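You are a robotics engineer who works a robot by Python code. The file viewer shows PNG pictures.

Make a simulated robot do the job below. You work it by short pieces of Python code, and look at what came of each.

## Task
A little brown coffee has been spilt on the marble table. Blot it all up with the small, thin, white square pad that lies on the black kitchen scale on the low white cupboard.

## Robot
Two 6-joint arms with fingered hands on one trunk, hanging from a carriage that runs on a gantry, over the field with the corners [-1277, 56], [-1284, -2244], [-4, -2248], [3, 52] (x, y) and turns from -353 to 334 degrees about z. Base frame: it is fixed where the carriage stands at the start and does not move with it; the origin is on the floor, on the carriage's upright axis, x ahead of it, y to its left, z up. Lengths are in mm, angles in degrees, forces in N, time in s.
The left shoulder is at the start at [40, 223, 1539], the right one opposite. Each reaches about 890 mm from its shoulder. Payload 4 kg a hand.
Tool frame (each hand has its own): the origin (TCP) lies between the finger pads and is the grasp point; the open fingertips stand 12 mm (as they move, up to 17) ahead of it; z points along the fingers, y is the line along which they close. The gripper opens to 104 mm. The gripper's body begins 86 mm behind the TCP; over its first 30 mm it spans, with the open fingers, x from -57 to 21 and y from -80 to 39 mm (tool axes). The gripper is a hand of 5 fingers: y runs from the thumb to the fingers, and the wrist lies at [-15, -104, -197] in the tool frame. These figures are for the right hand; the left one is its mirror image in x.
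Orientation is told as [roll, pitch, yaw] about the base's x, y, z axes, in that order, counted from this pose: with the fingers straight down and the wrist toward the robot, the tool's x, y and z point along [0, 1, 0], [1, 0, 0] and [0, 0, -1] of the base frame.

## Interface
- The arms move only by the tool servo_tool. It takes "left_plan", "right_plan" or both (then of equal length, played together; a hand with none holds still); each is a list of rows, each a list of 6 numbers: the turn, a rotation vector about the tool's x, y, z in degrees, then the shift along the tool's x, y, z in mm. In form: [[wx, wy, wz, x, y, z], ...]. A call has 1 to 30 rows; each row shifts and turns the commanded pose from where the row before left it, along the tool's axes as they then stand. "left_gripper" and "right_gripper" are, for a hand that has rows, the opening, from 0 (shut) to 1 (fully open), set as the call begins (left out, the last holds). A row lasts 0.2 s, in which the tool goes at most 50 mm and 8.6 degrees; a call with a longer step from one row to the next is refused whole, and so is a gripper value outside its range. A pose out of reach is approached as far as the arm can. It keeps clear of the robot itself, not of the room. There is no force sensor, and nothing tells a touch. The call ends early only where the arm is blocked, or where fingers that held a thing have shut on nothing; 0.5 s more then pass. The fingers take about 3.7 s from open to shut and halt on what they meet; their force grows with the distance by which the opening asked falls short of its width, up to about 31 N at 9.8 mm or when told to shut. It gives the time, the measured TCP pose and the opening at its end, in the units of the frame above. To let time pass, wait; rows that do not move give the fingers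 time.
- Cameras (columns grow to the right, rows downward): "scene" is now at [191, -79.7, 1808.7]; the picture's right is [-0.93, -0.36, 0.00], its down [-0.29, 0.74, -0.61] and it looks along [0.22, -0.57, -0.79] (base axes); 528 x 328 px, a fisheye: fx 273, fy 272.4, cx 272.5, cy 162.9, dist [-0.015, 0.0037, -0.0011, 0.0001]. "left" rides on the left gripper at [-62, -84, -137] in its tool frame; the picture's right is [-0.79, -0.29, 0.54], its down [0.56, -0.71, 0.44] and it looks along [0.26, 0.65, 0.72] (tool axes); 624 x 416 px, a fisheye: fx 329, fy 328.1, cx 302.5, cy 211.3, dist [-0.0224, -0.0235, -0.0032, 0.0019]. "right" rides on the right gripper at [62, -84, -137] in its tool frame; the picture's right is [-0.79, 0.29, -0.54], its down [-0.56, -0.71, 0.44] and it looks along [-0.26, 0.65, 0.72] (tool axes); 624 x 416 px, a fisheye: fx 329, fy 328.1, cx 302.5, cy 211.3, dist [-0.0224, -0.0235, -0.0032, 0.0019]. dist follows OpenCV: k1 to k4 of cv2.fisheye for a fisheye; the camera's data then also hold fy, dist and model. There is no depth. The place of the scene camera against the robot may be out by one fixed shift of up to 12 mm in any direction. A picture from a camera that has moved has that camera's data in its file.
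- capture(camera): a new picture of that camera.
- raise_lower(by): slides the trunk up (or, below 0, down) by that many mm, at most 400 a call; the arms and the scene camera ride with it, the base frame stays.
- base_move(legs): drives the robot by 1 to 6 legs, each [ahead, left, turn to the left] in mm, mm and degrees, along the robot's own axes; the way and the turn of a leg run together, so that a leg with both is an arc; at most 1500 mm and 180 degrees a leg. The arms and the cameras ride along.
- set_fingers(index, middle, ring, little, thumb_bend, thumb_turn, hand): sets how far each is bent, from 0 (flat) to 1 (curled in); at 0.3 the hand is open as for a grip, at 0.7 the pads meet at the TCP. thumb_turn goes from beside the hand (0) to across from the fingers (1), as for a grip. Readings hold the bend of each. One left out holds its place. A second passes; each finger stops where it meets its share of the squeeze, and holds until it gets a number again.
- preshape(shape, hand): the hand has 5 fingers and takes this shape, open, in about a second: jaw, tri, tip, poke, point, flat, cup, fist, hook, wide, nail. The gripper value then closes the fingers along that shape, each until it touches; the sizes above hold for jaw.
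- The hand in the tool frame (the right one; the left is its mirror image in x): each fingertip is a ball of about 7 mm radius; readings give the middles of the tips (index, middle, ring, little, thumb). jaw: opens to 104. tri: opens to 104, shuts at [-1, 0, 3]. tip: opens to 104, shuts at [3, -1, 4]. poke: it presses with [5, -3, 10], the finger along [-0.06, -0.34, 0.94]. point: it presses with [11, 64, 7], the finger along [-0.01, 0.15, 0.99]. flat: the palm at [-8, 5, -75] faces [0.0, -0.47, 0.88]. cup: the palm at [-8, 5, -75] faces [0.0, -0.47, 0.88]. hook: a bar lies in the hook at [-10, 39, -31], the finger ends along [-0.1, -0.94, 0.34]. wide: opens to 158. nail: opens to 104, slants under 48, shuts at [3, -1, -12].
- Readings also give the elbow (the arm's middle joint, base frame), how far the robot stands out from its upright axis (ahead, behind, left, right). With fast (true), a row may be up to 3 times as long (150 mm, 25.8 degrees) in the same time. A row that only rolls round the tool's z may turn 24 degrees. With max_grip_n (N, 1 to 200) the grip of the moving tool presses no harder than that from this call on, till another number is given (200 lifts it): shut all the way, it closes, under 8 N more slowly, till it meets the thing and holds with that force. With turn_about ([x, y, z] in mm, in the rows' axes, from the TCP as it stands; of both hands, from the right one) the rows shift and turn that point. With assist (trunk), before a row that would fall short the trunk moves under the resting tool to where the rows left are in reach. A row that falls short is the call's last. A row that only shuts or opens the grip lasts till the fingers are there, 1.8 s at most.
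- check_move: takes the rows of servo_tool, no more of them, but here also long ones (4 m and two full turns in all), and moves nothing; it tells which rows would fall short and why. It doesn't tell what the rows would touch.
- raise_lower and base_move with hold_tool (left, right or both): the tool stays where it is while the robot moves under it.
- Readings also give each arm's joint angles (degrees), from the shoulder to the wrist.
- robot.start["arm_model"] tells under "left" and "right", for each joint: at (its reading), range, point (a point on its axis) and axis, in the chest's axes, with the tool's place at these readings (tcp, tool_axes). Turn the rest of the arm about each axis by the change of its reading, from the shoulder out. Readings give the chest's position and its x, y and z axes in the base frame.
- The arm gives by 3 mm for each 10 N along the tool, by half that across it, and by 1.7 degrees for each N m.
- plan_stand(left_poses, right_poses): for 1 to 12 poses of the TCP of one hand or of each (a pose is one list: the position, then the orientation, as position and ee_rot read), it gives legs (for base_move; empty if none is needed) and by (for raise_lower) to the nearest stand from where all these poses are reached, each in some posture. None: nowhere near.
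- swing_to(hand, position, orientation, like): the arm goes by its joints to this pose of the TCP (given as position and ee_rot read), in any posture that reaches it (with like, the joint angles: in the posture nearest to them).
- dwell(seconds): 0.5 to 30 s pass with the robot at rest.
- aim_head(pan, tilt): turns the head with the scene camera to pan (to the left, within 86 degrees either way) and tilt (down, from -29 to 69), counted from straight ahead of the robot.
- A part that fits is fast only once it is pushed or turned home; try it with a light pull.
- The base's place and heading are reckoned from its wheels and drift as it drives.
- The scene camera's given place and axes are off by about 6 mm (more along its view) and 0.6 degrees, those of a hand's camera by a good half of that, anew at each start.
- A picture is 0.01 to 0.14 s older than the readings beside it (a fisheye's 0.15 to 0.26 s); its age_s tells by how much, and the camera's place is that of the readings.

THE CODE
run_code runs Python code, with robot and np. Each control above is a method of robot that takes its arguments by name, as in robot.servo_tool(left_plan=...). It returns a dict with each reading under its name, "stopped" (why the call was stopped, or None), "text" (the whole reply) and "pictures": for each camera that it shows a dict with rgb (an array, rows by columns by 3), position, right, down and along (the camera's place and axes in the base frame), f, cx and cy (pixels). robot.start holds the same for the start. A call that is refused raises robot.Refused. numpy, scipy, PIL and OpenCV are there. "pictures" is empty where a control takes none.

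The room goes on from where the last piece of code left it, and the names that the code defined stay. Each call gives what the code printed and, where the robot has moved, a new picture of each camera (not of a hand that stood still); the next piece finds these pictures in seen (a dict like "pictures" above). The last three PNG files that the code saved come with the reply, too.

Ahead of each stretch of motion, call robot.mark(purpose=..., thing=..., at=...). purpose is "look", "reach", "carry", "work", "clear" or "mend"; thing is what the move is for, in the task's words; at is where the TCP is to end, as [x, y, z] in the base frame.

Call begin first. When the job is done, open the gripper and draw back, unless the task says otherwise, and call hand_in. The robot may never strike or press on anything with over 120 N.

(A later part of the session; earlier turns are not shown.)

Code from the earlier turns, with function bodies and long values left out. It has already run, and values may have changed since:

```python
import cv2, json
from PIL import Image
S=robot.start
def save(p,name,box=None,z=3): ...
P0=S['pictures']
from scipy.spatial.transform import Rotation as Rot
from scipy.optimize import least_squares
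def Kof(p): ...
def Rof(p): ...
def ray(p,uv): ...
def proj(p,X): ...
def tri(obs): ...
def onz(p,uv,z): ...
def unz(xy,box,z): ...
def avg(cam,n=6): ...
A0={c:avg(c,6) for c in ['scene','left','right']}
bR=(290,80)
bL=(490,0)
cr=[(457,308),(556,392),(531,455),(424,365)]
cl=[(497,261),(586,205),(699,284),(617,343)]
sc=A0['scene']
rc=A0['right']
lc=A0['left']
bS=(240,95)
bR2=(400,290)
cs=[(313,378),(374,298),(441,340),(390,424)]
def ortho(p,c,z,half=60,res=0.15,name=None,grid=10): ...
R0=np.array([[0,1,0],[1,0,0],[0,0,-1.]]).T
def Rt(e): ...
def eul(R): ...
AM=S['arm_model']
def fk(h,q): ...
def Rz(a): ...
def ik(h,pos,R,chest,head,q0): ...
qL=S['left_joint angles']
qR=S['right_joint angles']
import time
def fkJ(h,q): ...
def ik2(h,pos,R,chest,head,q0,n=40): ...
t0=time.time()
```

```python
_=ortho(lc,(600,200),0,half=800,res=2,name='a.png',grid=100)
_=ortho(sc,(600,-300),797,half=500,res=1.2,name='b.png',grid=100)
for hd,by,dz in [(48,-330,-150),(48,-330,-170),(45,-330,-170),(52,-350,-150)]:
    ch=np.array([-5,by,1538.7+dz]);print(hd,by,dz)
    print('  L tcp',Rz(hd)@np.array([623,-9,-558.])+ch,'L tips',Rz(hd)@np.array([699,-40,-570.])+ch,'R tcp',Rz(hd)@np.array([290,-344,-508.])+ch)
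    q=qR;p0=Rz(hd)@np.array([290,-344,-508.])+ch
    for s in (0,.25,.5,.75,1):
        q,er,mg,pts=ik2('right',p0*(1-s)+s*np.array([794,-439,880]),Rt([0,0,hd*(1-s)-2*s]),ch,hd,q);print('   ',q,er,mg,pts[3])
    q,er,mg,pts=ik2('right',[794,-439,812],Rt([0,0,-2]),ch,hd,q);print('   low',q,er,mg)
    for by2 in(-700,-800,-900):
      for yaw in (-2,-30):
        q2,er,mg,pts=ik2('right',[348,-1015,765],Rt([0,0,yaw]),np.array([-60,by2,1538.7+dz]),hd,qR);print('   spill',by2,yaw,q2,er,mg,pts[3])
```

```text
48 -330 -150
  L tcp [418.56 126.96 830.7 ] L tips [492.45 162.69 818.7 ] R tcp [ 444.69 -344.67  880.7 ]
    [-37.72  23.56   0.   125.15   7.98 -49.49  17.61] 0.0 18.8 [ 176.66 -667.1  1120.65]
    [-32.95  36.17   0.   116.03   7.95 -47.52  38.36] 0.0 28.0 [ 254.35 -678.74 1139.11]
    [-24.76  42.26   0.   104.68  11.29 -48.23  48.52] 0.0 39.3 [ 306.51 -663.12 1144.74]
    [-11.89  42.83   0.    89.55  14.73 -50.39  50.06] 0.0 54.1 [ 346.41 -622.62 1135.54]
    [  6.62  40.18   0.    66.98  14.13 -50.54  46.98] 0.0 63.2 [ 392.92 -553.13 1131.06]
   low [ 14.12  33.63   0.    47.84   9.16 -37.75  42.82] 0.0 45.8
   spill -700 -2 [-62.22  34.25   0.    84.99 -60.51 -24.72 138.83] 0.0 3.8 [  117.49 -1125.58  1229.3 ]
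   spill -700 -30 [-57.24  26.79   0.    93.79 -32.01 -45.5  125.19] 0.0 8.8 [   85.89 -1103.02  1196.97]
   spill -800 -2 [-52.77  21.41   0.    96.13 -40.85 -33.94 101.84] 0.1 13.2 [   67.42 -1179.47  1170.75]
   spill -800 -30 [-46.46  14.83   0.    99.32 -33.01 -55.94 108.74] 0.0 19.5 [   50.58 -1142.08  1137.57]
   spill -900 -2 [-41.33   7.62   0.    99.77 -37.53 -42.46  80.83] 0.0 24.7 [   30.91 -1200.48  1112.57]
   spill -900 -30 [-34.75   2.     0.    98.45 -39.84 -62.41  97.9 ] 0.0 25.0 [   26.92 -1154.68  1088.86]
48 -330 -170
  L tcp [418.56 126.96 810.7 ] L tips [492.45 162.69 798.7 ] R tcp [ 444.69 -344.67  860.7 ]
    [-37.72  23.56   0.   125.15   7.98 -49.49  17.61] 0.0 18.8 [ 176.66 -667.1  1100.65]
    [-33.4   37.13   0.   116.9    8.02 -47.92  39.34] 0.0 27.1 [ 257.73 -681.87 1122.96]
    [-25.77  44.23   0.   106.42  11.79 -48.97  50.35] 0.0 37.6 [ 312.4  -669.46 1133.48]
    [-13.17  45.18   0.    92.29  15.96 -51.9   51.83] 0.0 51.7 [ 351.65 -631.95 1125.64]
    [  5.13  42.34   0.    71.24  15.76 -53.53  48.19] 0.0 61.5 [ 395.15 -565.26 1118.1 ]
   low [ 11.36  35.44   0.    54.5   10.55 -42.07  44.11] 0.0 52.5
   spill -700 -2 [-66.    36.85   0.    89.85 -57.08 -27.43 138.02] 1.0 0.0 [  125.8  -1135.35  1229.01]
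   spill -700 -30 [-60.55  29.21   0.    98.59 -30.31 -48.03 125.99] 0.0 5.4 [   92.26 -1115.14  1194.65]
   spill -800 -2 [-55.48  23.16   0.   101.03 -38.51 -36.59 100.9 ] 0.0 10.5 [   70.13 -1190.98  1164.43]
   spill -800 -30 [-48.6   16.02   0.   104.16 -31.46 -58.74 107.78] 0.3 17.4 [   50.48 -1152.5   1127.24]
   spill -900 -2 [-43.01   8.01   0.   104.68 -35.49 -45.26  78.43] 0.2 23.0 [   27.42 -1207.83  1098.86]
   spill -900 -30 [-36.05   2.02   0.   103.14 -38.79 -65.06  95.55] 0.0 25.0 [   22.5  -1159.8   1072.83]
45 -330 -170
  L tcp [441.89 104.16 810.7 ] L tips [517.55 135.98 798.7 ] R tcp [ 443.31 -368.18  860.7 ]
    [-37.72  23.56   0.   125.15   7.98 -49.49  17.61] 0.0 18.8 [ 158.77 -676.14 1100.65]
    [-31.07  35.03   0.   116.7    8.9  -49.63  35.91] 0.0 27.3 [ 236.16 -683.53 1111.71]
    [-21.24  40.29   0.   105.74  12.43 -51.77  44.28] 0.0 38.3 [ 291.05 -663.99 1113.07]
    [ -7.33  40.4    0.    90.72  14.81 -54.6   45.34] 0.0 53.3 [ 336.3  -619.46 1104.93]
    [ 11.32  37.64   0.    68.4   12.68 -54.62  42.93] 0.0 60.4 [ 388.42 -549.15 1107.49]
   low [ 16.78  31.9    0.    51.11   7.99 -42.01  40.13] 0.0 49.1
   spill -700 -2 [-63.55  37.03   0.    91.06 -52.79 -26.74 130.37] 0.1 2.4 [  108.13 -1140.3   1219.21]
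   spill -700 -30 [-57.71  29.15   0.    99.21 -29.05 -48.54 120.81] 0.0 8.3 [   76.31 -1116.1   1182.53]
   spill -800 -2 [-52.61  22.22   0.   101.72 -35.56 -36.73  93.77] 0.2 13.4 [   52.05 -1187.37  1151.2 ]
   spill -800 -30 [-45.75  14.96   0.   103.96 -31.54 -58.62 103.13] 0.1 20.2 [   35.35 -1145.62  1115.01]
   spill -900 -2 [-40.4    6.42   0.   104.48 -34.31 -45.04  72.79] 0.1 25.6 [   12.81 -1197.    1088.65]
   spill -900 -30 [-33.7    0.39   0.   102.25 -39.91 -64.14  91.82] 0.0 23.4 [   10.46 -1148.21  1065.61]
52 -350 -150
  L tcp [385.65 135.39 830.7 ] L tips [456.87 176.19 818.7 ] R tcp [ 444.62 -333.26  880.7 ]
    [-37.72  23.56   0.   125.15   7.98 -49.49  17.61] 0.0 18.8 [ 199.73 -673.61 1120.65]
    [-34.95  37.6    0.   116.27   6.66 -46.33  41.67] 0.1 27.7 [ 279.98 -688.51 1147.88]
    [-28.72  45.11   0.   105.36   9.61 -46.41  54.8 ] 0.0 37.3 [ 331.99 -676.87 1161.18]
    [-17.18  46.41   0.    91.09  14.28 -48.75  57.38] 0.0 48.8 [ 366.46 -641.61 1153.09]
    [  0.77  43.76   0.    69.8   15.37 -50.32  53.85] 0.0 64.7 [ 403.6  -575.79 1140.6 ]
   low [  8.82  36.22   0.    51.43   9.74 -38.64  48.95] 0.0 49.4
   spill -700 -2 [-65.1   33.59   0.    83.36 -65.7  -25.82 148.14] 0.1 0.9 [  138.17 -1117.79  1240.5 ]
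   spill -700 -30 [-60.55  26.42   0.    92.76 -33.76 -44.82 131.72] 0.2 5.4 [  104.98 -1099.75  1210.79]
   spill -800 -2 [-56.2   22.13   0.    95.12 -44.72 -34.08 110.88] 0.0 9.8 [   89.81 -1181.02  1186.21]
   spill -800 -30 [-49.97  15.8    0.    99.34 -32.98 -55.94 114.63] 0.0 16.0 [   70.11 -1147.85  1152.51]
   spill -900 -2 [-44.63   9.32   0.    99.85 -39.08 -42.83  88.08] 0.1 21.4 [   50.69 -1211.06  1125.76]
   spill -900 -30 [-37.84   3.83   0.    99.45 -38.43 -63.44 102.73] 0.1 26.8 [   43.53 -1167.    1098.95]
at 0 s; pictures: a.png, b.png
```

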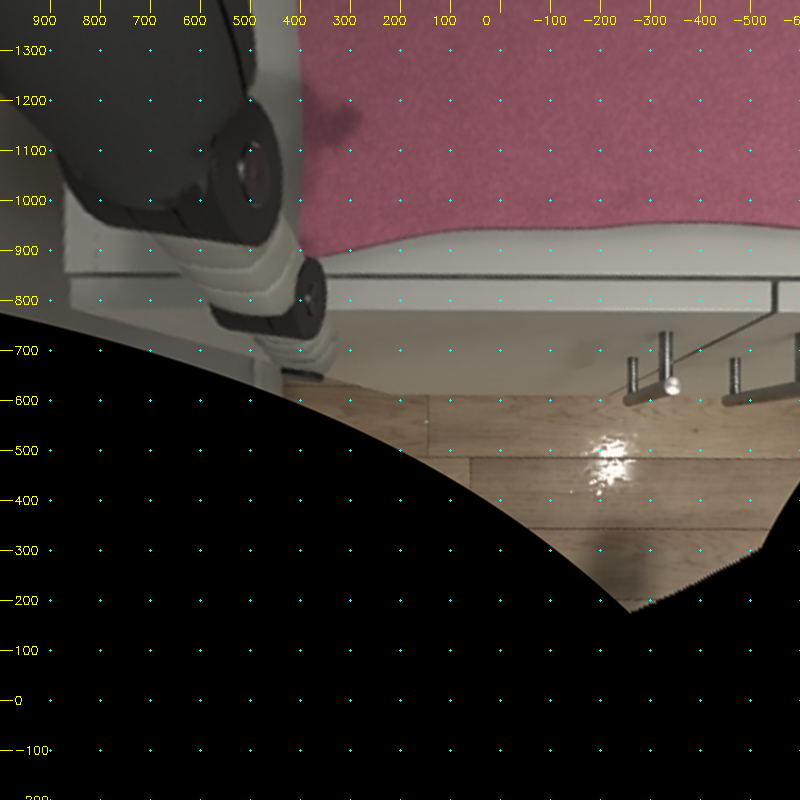

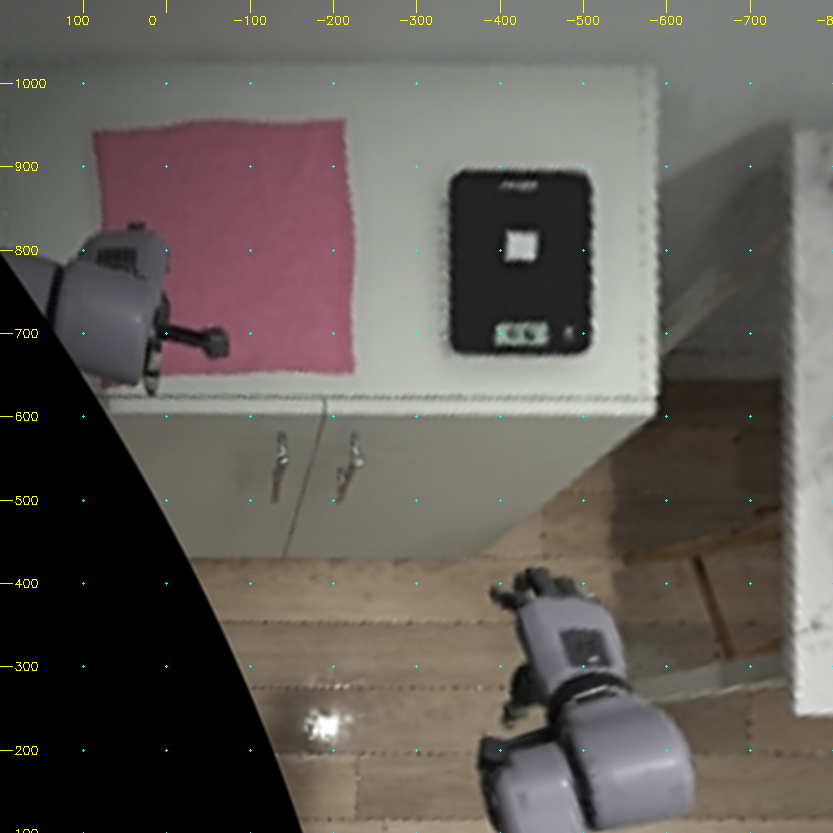

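```python
def show(r,h='right'):
    print('t',r['time_s'],'stopped',r['stopped'])
    for k in [h+'_position',h+'_ee_rot',h+'_grip_width',h+'_bend',h+'_fingertips',h+'_joint angles','robot x, y, heading','chest position']:
        if k in r: print('  ',k,r[k])
robot.mark(purpose='reach',thing='white square pad on the kitchen scale',at=[794,-439,880])
r=robot.base_move(legs=[[-144,-310,48]]);show(r);print(r['left_position'])
if r['stopped'] is None and abs(r['robot x, y, heading'][0])<30 and r['left_position'][0]<470:
    r=robot.raise_lower(by=-155);show(r)
print(r['text'])
```

```text
t 2.8 stopped None
   right_position [447.0, -331.3, 1028.6]
   right_ee_rot [-0.1, -0.1, 49.3]
   right_grip_width 104.0
   right_bend [0.3, 0.3, 0.3, 0.3, 0.3, 0.98]
   right_fingertips [[11.4, 58.5, 2.8], [-10.9, 59.2, 3.8], [-30.8, 59.5, 0.3], [-55.2, 55.2, -19.2], [-0.4, -59.1, 1.9]]
   right_joint angles [-37.4, 23.0, 0.0, 124.7, 7.9, -49.3, 17.1]
   robot x, y, heading [-4.6, -328.6, 49.3]
   chest position [-2.5, -329.2, 1540.1]
[408.5, 138.9, 980.5]
t 5.2 stopped None
   right_position [446.9, -331.5, 873.7]
   right_ee_rot [-0.1, -0.1, 49.3]
   right_grip_width 104.0
   right_bend [0.3, 0.3, 0.3, 0.3, 0.3, 0.98]
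   right_fingertips [[11.4, 58.5, 2.8], [-10.9, 59.2, 3.8], [-30.8, 59.5, 0.3], [-55.2, 55.2, -19.2], [-0.4, -59.1, 1.9]]
   right_joint angles [-37.4, 23.0, 0.0, 124.8, 7.9, -49.4, 17.1]
   robot x, y, heading [-4.4, -329.0, 49.3]
   chest position [-3.2, -328.2, 1383.2]
time_s: 5.2
left_position: [409.8, 137.6, 826.8]
left_ee_rot: [0.1, 0.0, 49.4]
left_grip_width: 103.7
left_shape: jaw
left_bend: [0.3, 0.3, 0.3, 0.3, 0.3, 0.98]
left_fingertips: [[-11.6, 58.3, 2.6], [10.1, 58.6, 4.7], [31.2, 58.5, 0.6], [54.8, 54.6, -18.6], [0.0, -59.3, 2.6]]
left_joint angles: [31.6, -15.7, 0.0, 46.9, 157.0, 43.6, -164.4]
left_elbow: [56.5, -63.7, 1117.2]
right_position: [446.9, -331.5, 873.7]
right_ee_rot: [-0.1, -0.1, 49.3]
right_grip_width: 104.0
right_shape: jaw
right_bend: [0.3, 0.3, 0.3, 0.3, 0.3, 0.98]
right_fingertips: [[11.4, 58.5, 2.8], [-10.9, 59.2, 3.8], [-30.8, 59.5, 0.3], [-55.2, 55.2, -19.2], [-0.4, -59.1, 1.9]]
right_joint angles: [-37.4, 23.0, 0.0, 124.8, 7.9, -49.4, 17.1]
right_elbow: [181.2, -657.5, 1113.7]
trunk travel left (down, up): [-557.0, 243.0]
robot x, y, heading: [-4.4, -329.0, 49.3]
stands out: [699.0, 199.0, 291.0, 425.0]
chest position: [-3.2, -328.2, 1383.2]
chest axes: [[0.6517, 0.7585, 0.0002], [-0.7585, 0.6517, 0.0], [-0.0001, -0.0001, 1.0]]
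head pan, tilt: [-68.8, 52.5]
at 5 s; pictures: scene, right, left
```

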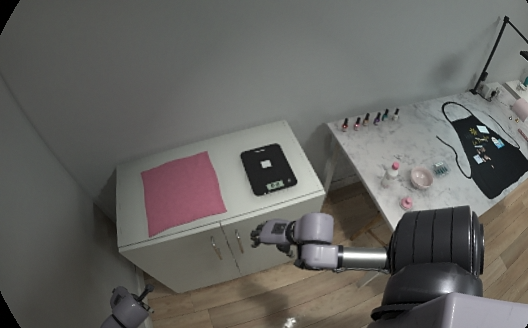

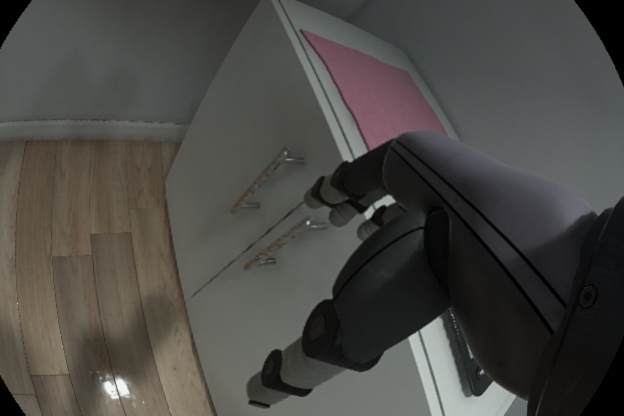

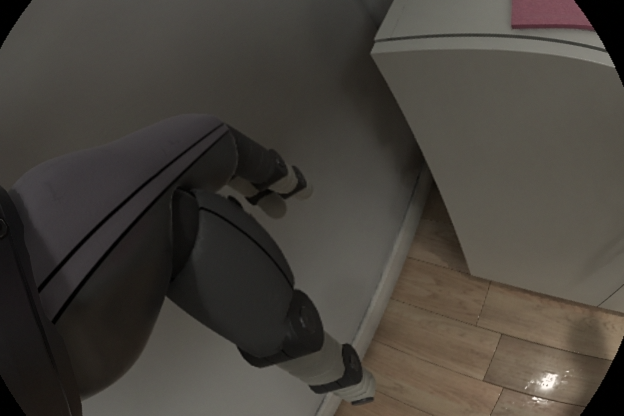

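```python
last=r
A1={c:avg(c,6) for c in ['scene','right']}
def padmask(p,c,z,half=40,res=0.1):
    im,X,Y=ortho(p,c,z,half,res,None,0)
    g=im.astype(float).mean(2); th=(np.percentile(g,95)+np.percentile(g,30))/2
    n,lab,st,cen=cv2.connectedComponentsWithStats((g>th).astype(np.uint8))
    k=1+np.argmax(st[1:,4]); m=lab==k
    return cv2.minAreaRect(np.stack([X[m],Y[m]],1).astype(np.float32)),(X[m].mean(),Y[m].mean()),m.sum()*res*res
for p in (A1['scene'],A0['scene'],A0['left'],A0['right']):
    print(padmask(p,(794,-436),820,50))
_=ortho(A1['scene'],(794,-436),820,half=130,res=0.3,name='a.png',grid=20)
def rows_to(p0,R0_,wps,step=30,rstep=6,ease=True):
    """rows through way points [(pos,R),...] from (p0,R0_)"""
    Ps=[np.array(p0,float)]+[np.array(w[0],float) for w in wps]; Rs=[R0_]+[w[1] for w in wps]
    L=[max(np.linalg.norm(Ps[i+1]-Ps[i])/step,np.degrees(Rot.from_matrix(Rs[i].T@Rs[i+1]).magnitude())/rstep,1e-6) for i in range(len(wps))]
    cum=np.r_[0,np.cumsum(L)]; n=max(1,int(np.ceil(cum[-1])))
    w=np.ones(n)
    if ease and n>=3: w=np.r_[.35,.7,np.ones(n-2),.7,.35]
    s=np.cumsum(w)/w.sum()*cum[-1]
    rows=[];pp,Rp=Ps[0],Rs[0]
    for u in s:
        i=min(np.searchsorted(cum,u-1e-9)-1,len(wps)-1);i=max(i,0); f=(u-cum[i])/L[i]
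        p=Ps[i]*(1-f)+Ps[i+1]*f; R=Rs[i]@Rot.from_rotvec(f*Rot.from_matrix(Rs[i].T@Rs[i+1]).as_rotvec()).as_matrix()
        rows.append([float(v) for v in np.r_[Rot.from_matrix(Rp.T@R).as_rotvec(degrees=True),Rp.T@(p-pp)]]);pp,Rp=p,R
    return rows
def cur(): return np.array(last['right_position']),Rt(last['right_ee_rot'])
rows=rows_to(*cur(),[([794,-439,885],Rt([0,0,-2]))],step=40,rstep=7)
print(len(rows),robot.check_move(right_plan=rows)['text'])
```

```text
(((791.2257080078125, -422.8684997558594), (36.03411865234375, 33.74382019042969), 88.93253326416016), (np.float64(791.2607427335307), np.float64(-422.90923444274364)), np.float64(1090.97))
(((790.1804809570312, -418.35028076171875), (35.60398483276367, 33.391990661621094), 87.207275390625), (np.float64(790.5139494949494), np.float64(-418.02476400367306)), np.float64(1089.0))
(((796.0120849609375, -438.55145263671875), (35.66588592529297, 31.597049713134766), 87.98545837402344), (np.float64(796.0753745117597), np.float64(-438.41531839325836)), np.float64(1072.7300000000002))
(((790.658203125, -434.09478759765625), (34.82921600341797, 32.603416442871094), 87.17313385009766), (np.float64(790.54583728234), np.float64(-434.04611417739875)), np.float64(1076.22))
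12 every row is in reach
right fingertips at the last pose, as now bent (base frame): [[852.0, -431.0, 882.0], [852.0, -452.0, 881.0], [852.0, -473.0, 885.0], [847.0, -496.0, 903.0], [735.0, -437.0, 883.0]]
at 5 s; pictures: scene, a.png
```

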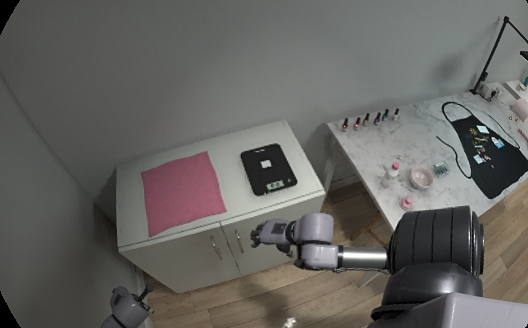

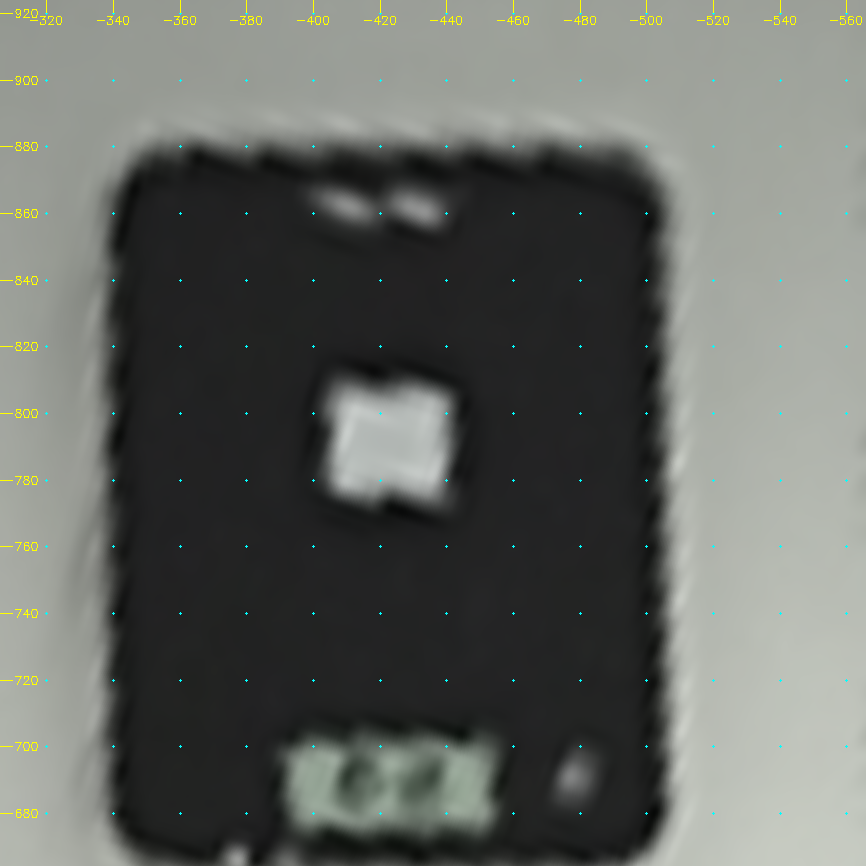

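```python
robot.mark(purpose='reach',thing='white square pad on the kitchen scale',at=[794,-439,885])
r=robot.preshape(shape='nail',hand='right');show(r);last=r
rows=rows_to(*cur(),[([794,-439,885],Rt([0,0,-2]))],step=40,rstep=7)
r=robot.servo_tool(right_plan=rows,right_gripper=0.42);show(r);last=r
A2={c:avg(c,8) for c in ['scene','right']}
print(padmask(A2['right'],(794,-436),820,35))
save(A2['right'],'a.png',None,2)
_=ortho(A2['right'],(794,-436),820,half=40,res=0.1,name='b.png',grid=10)
```

```text
t 6.2 stopped None
   right_position [446.7, -331.7, 873.4]
   right_ee_rot [-0.1, -0.1, 49.3]
   right_grip_width 99.0
   right_bend [0.32, 0.92, 0.93, 0.92, 0.3, 0.98]
   right_fingertips [[11.0, 56.3, 2.7], [-9.9, -2.4, -46.1], [-25.5, -7.7, -51.2], [-41.6, -9.8, -56.1], [-0.4, -59.1, 1.9]]
   right_joint angles [-37.4, 22.9, 0.0, 124.8, 7.8, -49.4, 17.1]
   robot x, y, heading [-4.5, -329.0, 49.3]
   chest position [-3.4, -328.3, 1383.1]
t 9.2 stopped None
   right_position [792.9, -440.1, 884.1]
   right_ee_rot [0.1, 0.2, -2.0]
   right_grip_width 42.0
   right_bend [0.62, 0.93, 0.95, 0.96, 0.41, 1.0]
   right_fingertips [[8.5, 27.7, -12.2], [-9.9, -3.6, -46.5], [-25.8, -6.9, -54.8], [-41.8, -9.5, -62.1], [-0.2, -29.6, -13.5]]
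   right_joint angles [2.1, 43.7, 0.0, 70.8, 16.7, -51.3, 50.5]
   robot x, y, heading [-4.5, -329.0, 49.3]
   chest position [-3.5, -328.3, 1383.1]
(((796.2538452148438, -433.4017639160156), (33.91592025756836, 30.316720962524414), 87.31632995605469), (np.float64(796.2498393813207), np.float64(-433.39237061273053)), np.float64(1008.6))
at 9 s; pictures: scene, right, a.png, b.png
```

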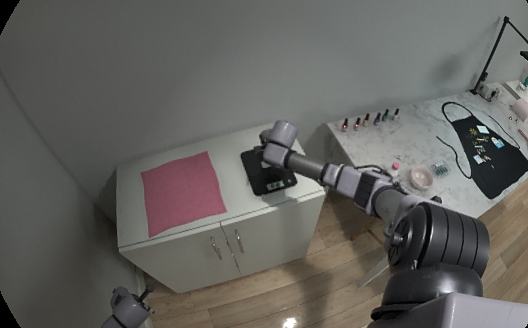

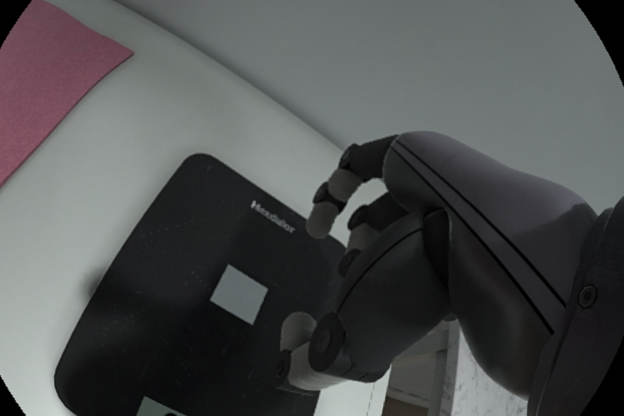

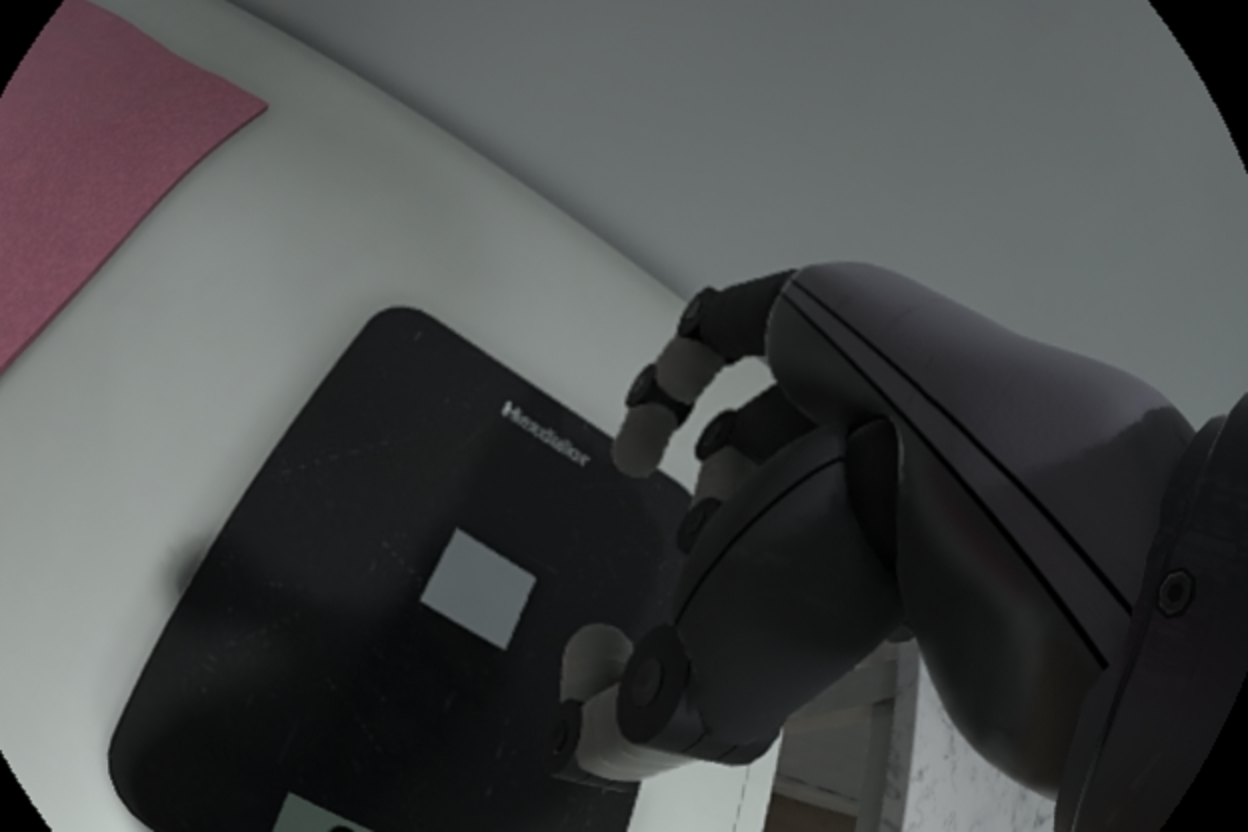

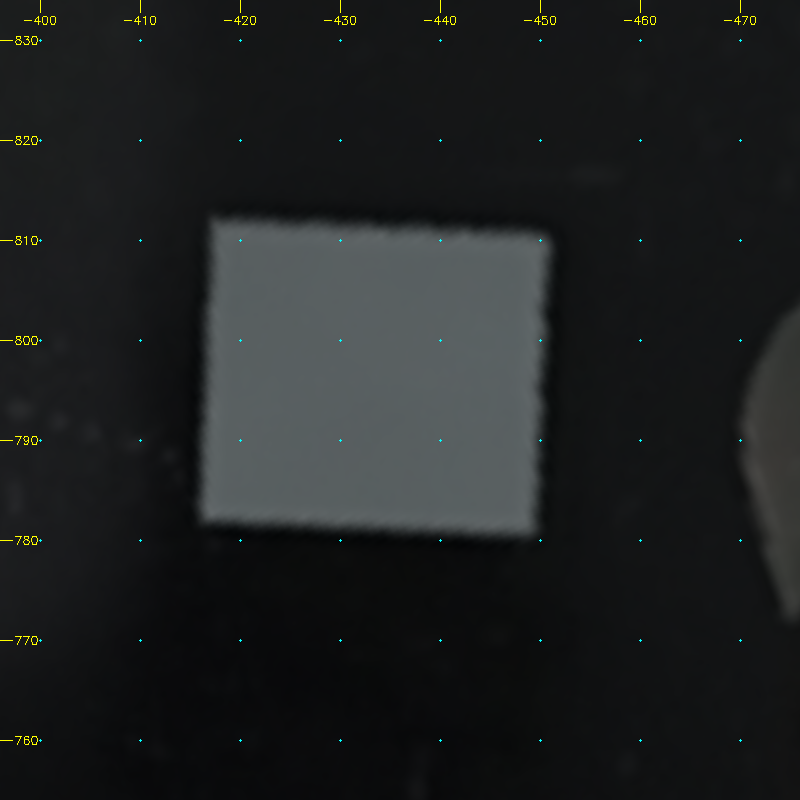

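```python
def saveg(p,name,box,z,gain=1,gamma=1,pts=None,circ=None):
    a=np.clip((np.asarray(p['rgb']).astype(float)/255)**gamma*255*gain,0,255).astype(np.uint8)
    im=np.array(Image.fromarray(a).crop(box).resize(((box[2]-box[0])*z,(box[3]-box[1])*z),Image.BICUBIC))
    if pts is not None:
        for X in pts:
            uv=proj(p,X); cv2.circle(im,(int((uv[0]+.5-box[0])*z),int((uv[1]+.5-box[1])*z)),2,(255,0,0),-1)
    if circ is not None:
        for X,rad in circ:
            d=X-p['position'];d/=np.linalg.norm(d);e1=np.cross(d,[0,0,1.]);e1/=np.linalg.norm(e1);e2=np.cross(d,e1)
            for t in np.linspace(0,2*np.pi,40):
                uv=proj(p,X+rad*(np.cos(t)*e1+np.sin(t)*e2)); cv2.circle(im,(int((uv[0]+.5-box[0])*z),int((uv[1]+.5-box[1])*z)),1,(0,255,0),-1)
    Image.fromarray(im).save(name)
def tips(r): return np.array(r['right_position'])+np.array(r['right_fingertips'])@Rt(r['right_ee_rot']).T
T=tips(last);print(T)
A2['right']=avg('right',16)
print(A2['right']['position'])
saveg(A2['right'],'a.png',(200,255,280,335),12,1.3,0.6)
saveg(A2['right'],'b.png',(255,170,385,400),5,1.3,0.6,pts=[T[0],T[4]],circ=[(T[0],7),(T[4],7)])
saveg(A2['scene'],'c.png',(230,110,320,205),10,1.1,0.7,pts=[T[0],T[4]])
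```

```text
[[ 820.92 -432.59  896.22]
 [ 789.12 -449.96  930.59]
 [ 785.29 -465.75  938.88]
 [ 782.16 -481.66  946.16]
 [ 763.36 -439.29  897.7 ]]
[ 712.1 -377.3 1021.2]
at 9 s; pictures: a.png, b.png, c.png
```

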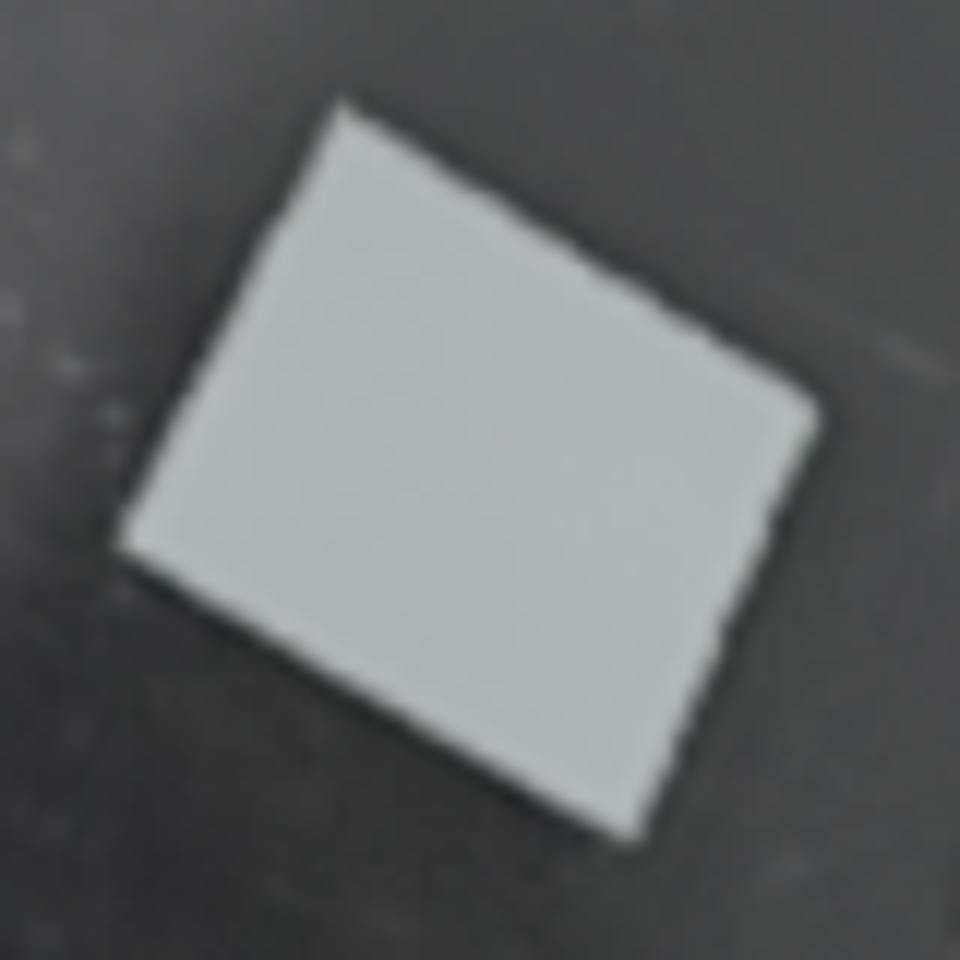

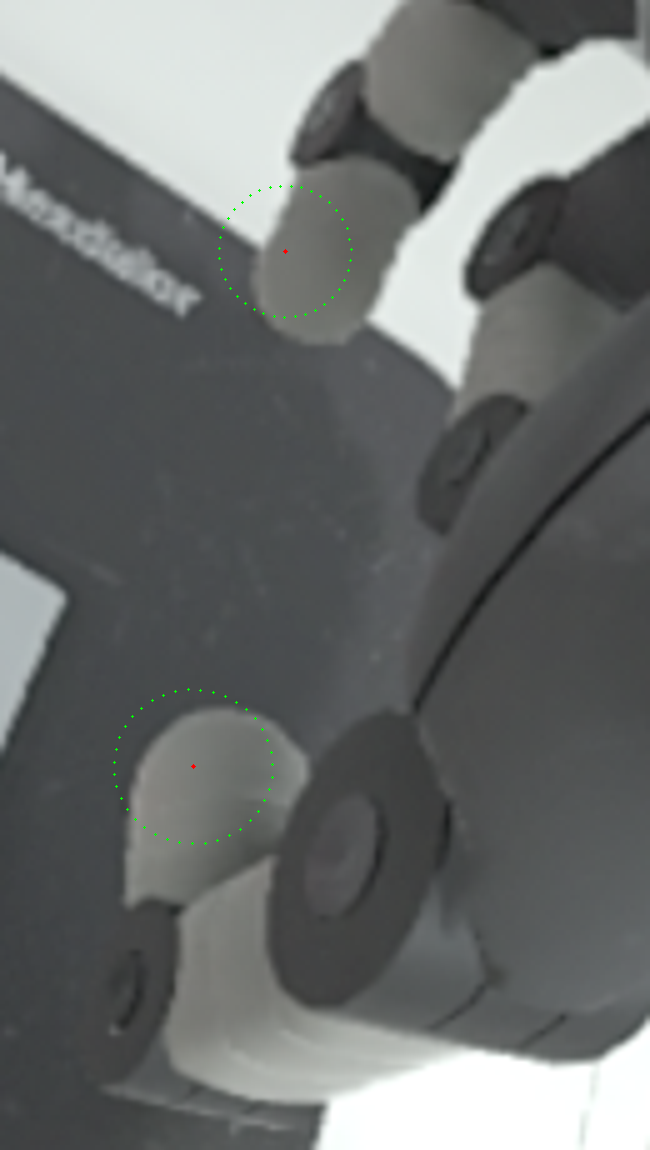

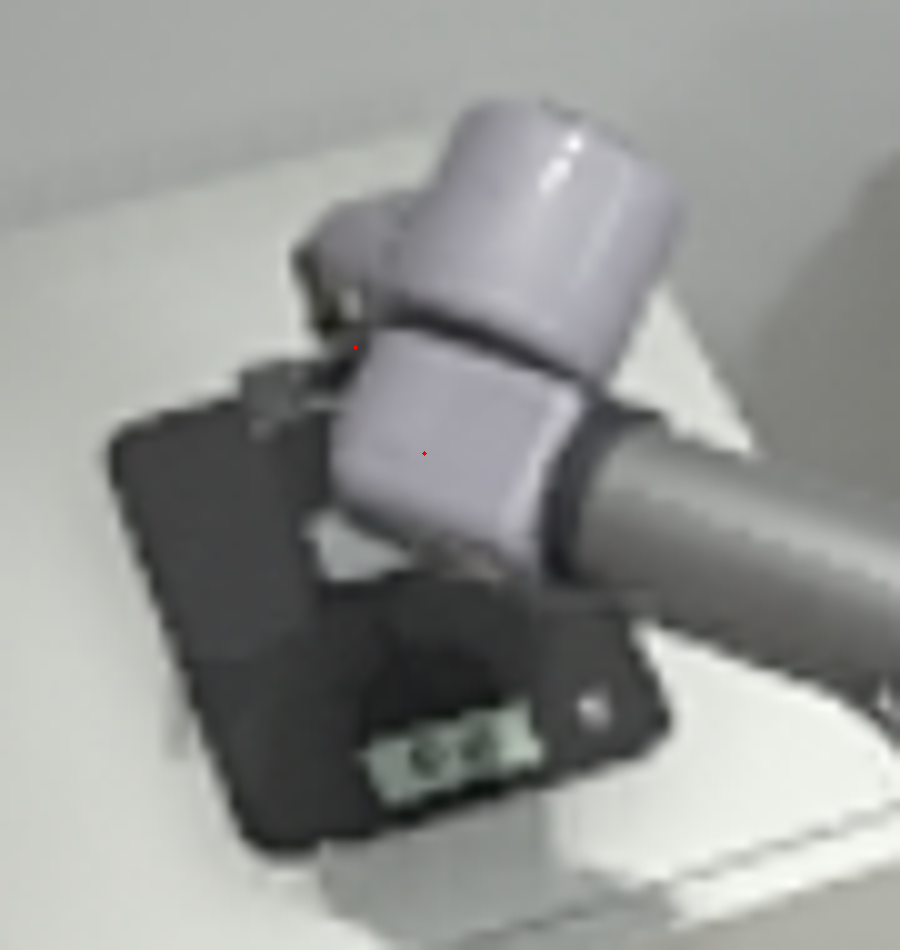

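```python
cmdP=np.array([794,-439,885.]);cmdR=Rt([0,0,-2])
def go(wps,step=30,rstep=6,ease=True,**kw):
    global cmdP,cmdR,last
    rows=rows_to(cmdP,cmdR,wps,step,rstep,ease)
    r=robot.servo_tool(right_plan=rows,**kw);last=r
    cmdP=np.array(wps[-1][0],float);cmdR=wps[-1][1]
    show(r);print('   cmd',cmdP,'err',np.array(r['right_position'])-cmdP)
    return r
Rg=Rt([0,0,-12]);mid=np.array([4.1,-1,0])
tgt=np.array([796.5,-432,845])-Rg@mid+np.array([1,1,0]);print(tgt)
robot.mark(purpose='reach',thing='white square pad on the kitchen scale',at=[float(tgt[0]),float(tgt[1]),812])
r=go([(tgt,Rg)],step=12,rstep=4)
A3={c:avg(c,10) for c in ['scene','right']};r3=r
for z in (812,816,820,824):
    print(z,padmask(A2['right'],(796,-434),z,24),'\n   ',padmask(A3['right'],(796,-434),z,24))
T=tips(last);print(T[[0,4]])
saveg(A3['right'],'a.png',(200,170,385,400),5,1.3,0.6,pts=[T[0],T[4]],circ=[(T[0],7),(T[4],7)])
_=ortho(A3['right'],(794,-420),818,half=130,res=0.3,name='b.png',grid=20)
_=ortho(A2['right'],(794,-420),818,half=130,res=0.3,name='c.png',grid=20)
```

```text
[ 797.63 -435.22  845.  ]
t 10.6 stopped None
   right_position [798.0, -436.0, 845.8]
   right_ee_rot [0.2, 0.1, -12.1]
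   right_grip_width 42.0
   right_bend [0.62, 0.93, 0.95, 0.96, 0.41, 1.0]
   right_fingertips [[8.5, 27.7, -12.2], [-9.9, -3.6, -46.5], [-25.8, -6.9, -54.8], [-41.8, -9.5, -62.1], [-0.2, -29.6, -13.5]]
   right_joint angles [9.7, 36.7, 0.0, 58.6, 5.9, -50.1, 58.1]
   robot x, y, heading [-4.5, -329.0, 49.3]
   chest position [-3.4, -328.2, 1383.1]
   cmd [ 797.63 -435.22  845.  ] err [ 0.37 -0.78  0.8 ]
812 (((799.6179809570312, -435.6490478515625), (35.239013671875, 31.51507568359375), 87.44384765625), (np.float64(799.5905613764908), np.float64(-435.62100074251293)), np.float64(1090.89)) 
    (((800.5845336914062, -435.3493347167969), (35.60158920288086, 31.762786865234375), 86.83187103271484), (np.float64(800.6245249265256), np.float64(-435.10794892389697)), np.float64(1095.6200000000001))
816 (((797.937744140625, -434.5575256347656), (34.59770584106445, 30.884416580200195), 87.44384765625), (np.float64(797.92112516816), np.float64(-434.5078107259734)), np.float64(1048.1100000000001)) 
    (((798.9094848632812, -433.45550537109375), (34.517940521240234, 30.97740936279297), 86.95164489746094), (np.float64(798.9435254494614), np.float64(-433.3109326504531)), np.float64(1040.6900000000003))
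820 (((796.2494506835938, -433.3936462402344), (33.88233947753906, 30.313968658447266), 87.2499008178711), (np.float64(796.2492046470063), np.float64(-433.3925548604905)), np.float64(1007.1)) 
    (((797.2144775390625, -431.64056396484375), (33.66962814331055, 30.19403839111328), 86.92254638671875), (np.float64(797.2587943764539), np.float64(-431.51791038737736)), np.float64(988.7))
824 (((794.5989379882812, -432.2897033691406), (33.21550750732422, 29.667034149169922), 87.43240356445312), (np.float64(794.5720216307877), np.float64(-432.27376905101636)), np.float64(967.14)) 
    (((795.5187377929688, -429.8284606933594), (32.81863021850586, 29.394092559814453), 86.85504150390625), (np.float64(795.5753927537464), np.float64(-429.72948420470027)), np.float64(939.5200000000001))
[[ 826.88 -433.54  857.98]
 [ 769.03 -430.04  859.35]]
at 11 s; pictures: scene, right, a.png, b.png, c.png
```

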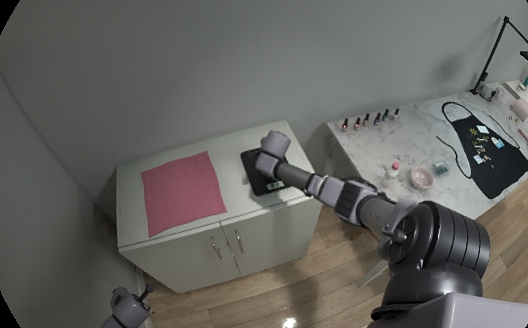

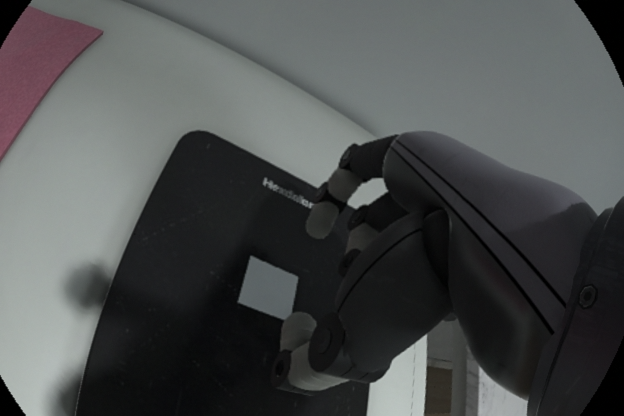

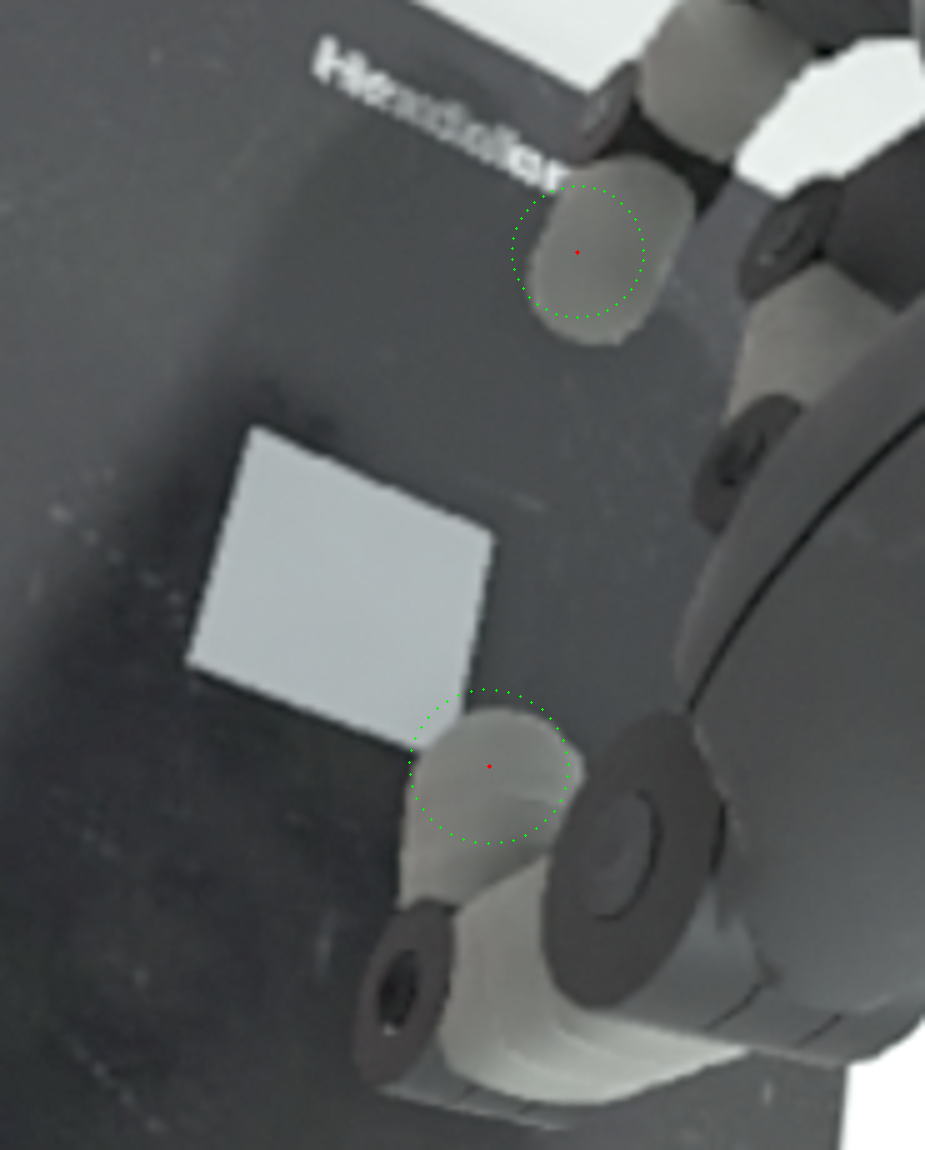

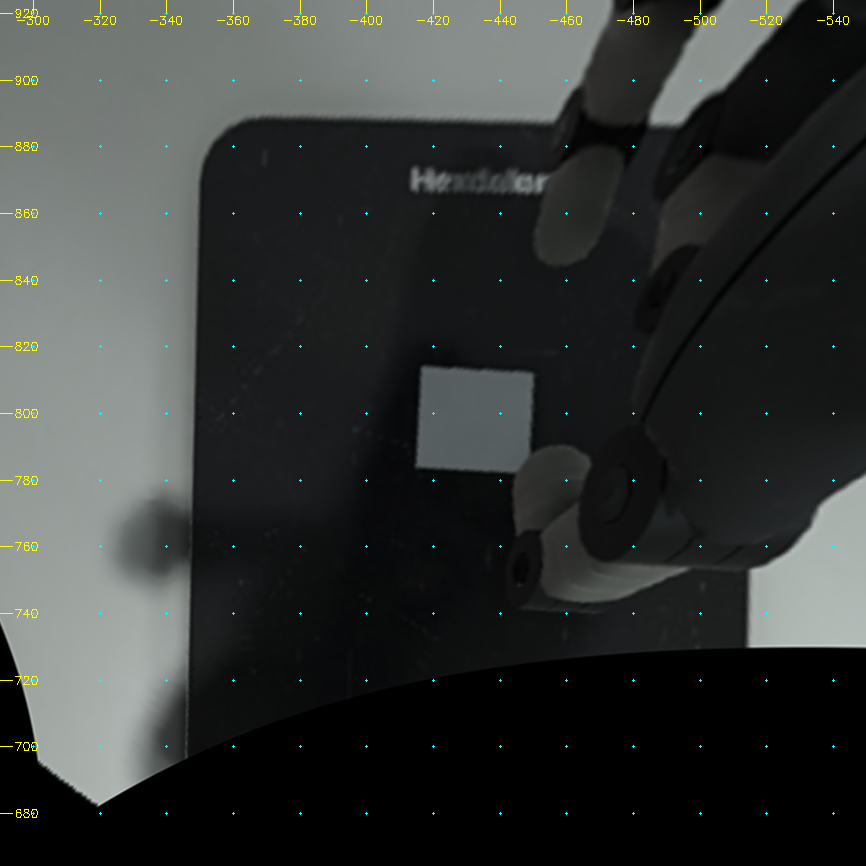

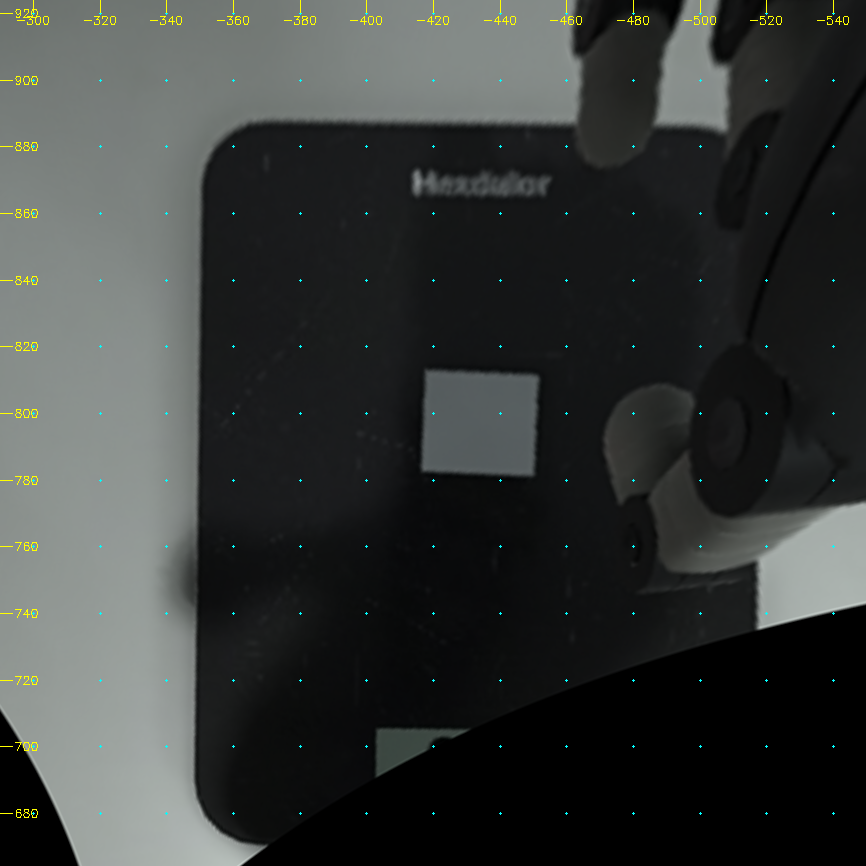

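```python
r=go([([799.2,-435.5,815.5],Rg)],step=10)
def look(tag,box=(230,170,385,400)):
    A={c:avg(c,8) for c in ['scene','right']};T=tips(last);print(T[[0,4]])
    saveg(A['right'],'a.png',box,5,1.3,0.6,pts=[T[0],T[4]])
    saveg(A['scene'],'b.png',(250,150,305,200),14,1.1,0.8)
    return A
A4=look(4);r4=r
_=ortho(A4['right'],(799,-433),816,half=45,res=0.1,name='c.png',grid=10)
for z in (812,816,820): print(z,padmask(A4['right'],(798,-434),z,22))
```

```text
t 11.9 stopped None
   right_position [798.2, -435.3, 816.7]
   right_ee_rot [0.1, 0.1, -12.1]
   right_grip_width 42.0
   right_bend [0.62, 0.93, 0.95, 0.96, 0.41, 1.0]
   right_fingertips [[8.5, 27.7, -12.2], [-9.9, -3.6, -46.5], [-25.8, -6.9, -54.8], [-41.8, -9.5, -62.1], [-0.2, -29.6, -13.5]]
   right_joint angles [14.0, 33.8, 0.0, 48.4, 2.9, -43.5, 56.9]
   robot x, y, heading [-4.5, -329.0, 49.3]
   chest position [-3.4, -328.3, 1383.1]
   cmd [ 799.2 -435.5  815.5] err [-1.   0.2  1.2]
[[ 827.08 -432.82  828.87]
 [ 769.23 -429.32  830.25]]
812 (((799.8052368164062, -435.60223388671875), (35.558441162109375, 31.77298355102539), 87.67218780517578), (np.float64(799.8848711918175), np.float64(-435.6847353643639)), np.float64(1096.9800000000002))
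816 (((797.7698974609375, -433.40264892578125), (34.52299118041992, 30.952585220336914), 87.84703826904297), (np.float64(797.9018423563656), np.float64(-433.4865734002872)), np.float64(1037.5300000000002))
820 (((795.8117065429688, -431.2047424316406), (33.55815887451172, 29.978771209716797), 87.56810760498047), (np.float64(795.9244844173788), np.float64(-431.292466608669)), np.float64(977.0500000000001))
at 12 s; pictures: scene, right, a.png, b.png, c.png
```

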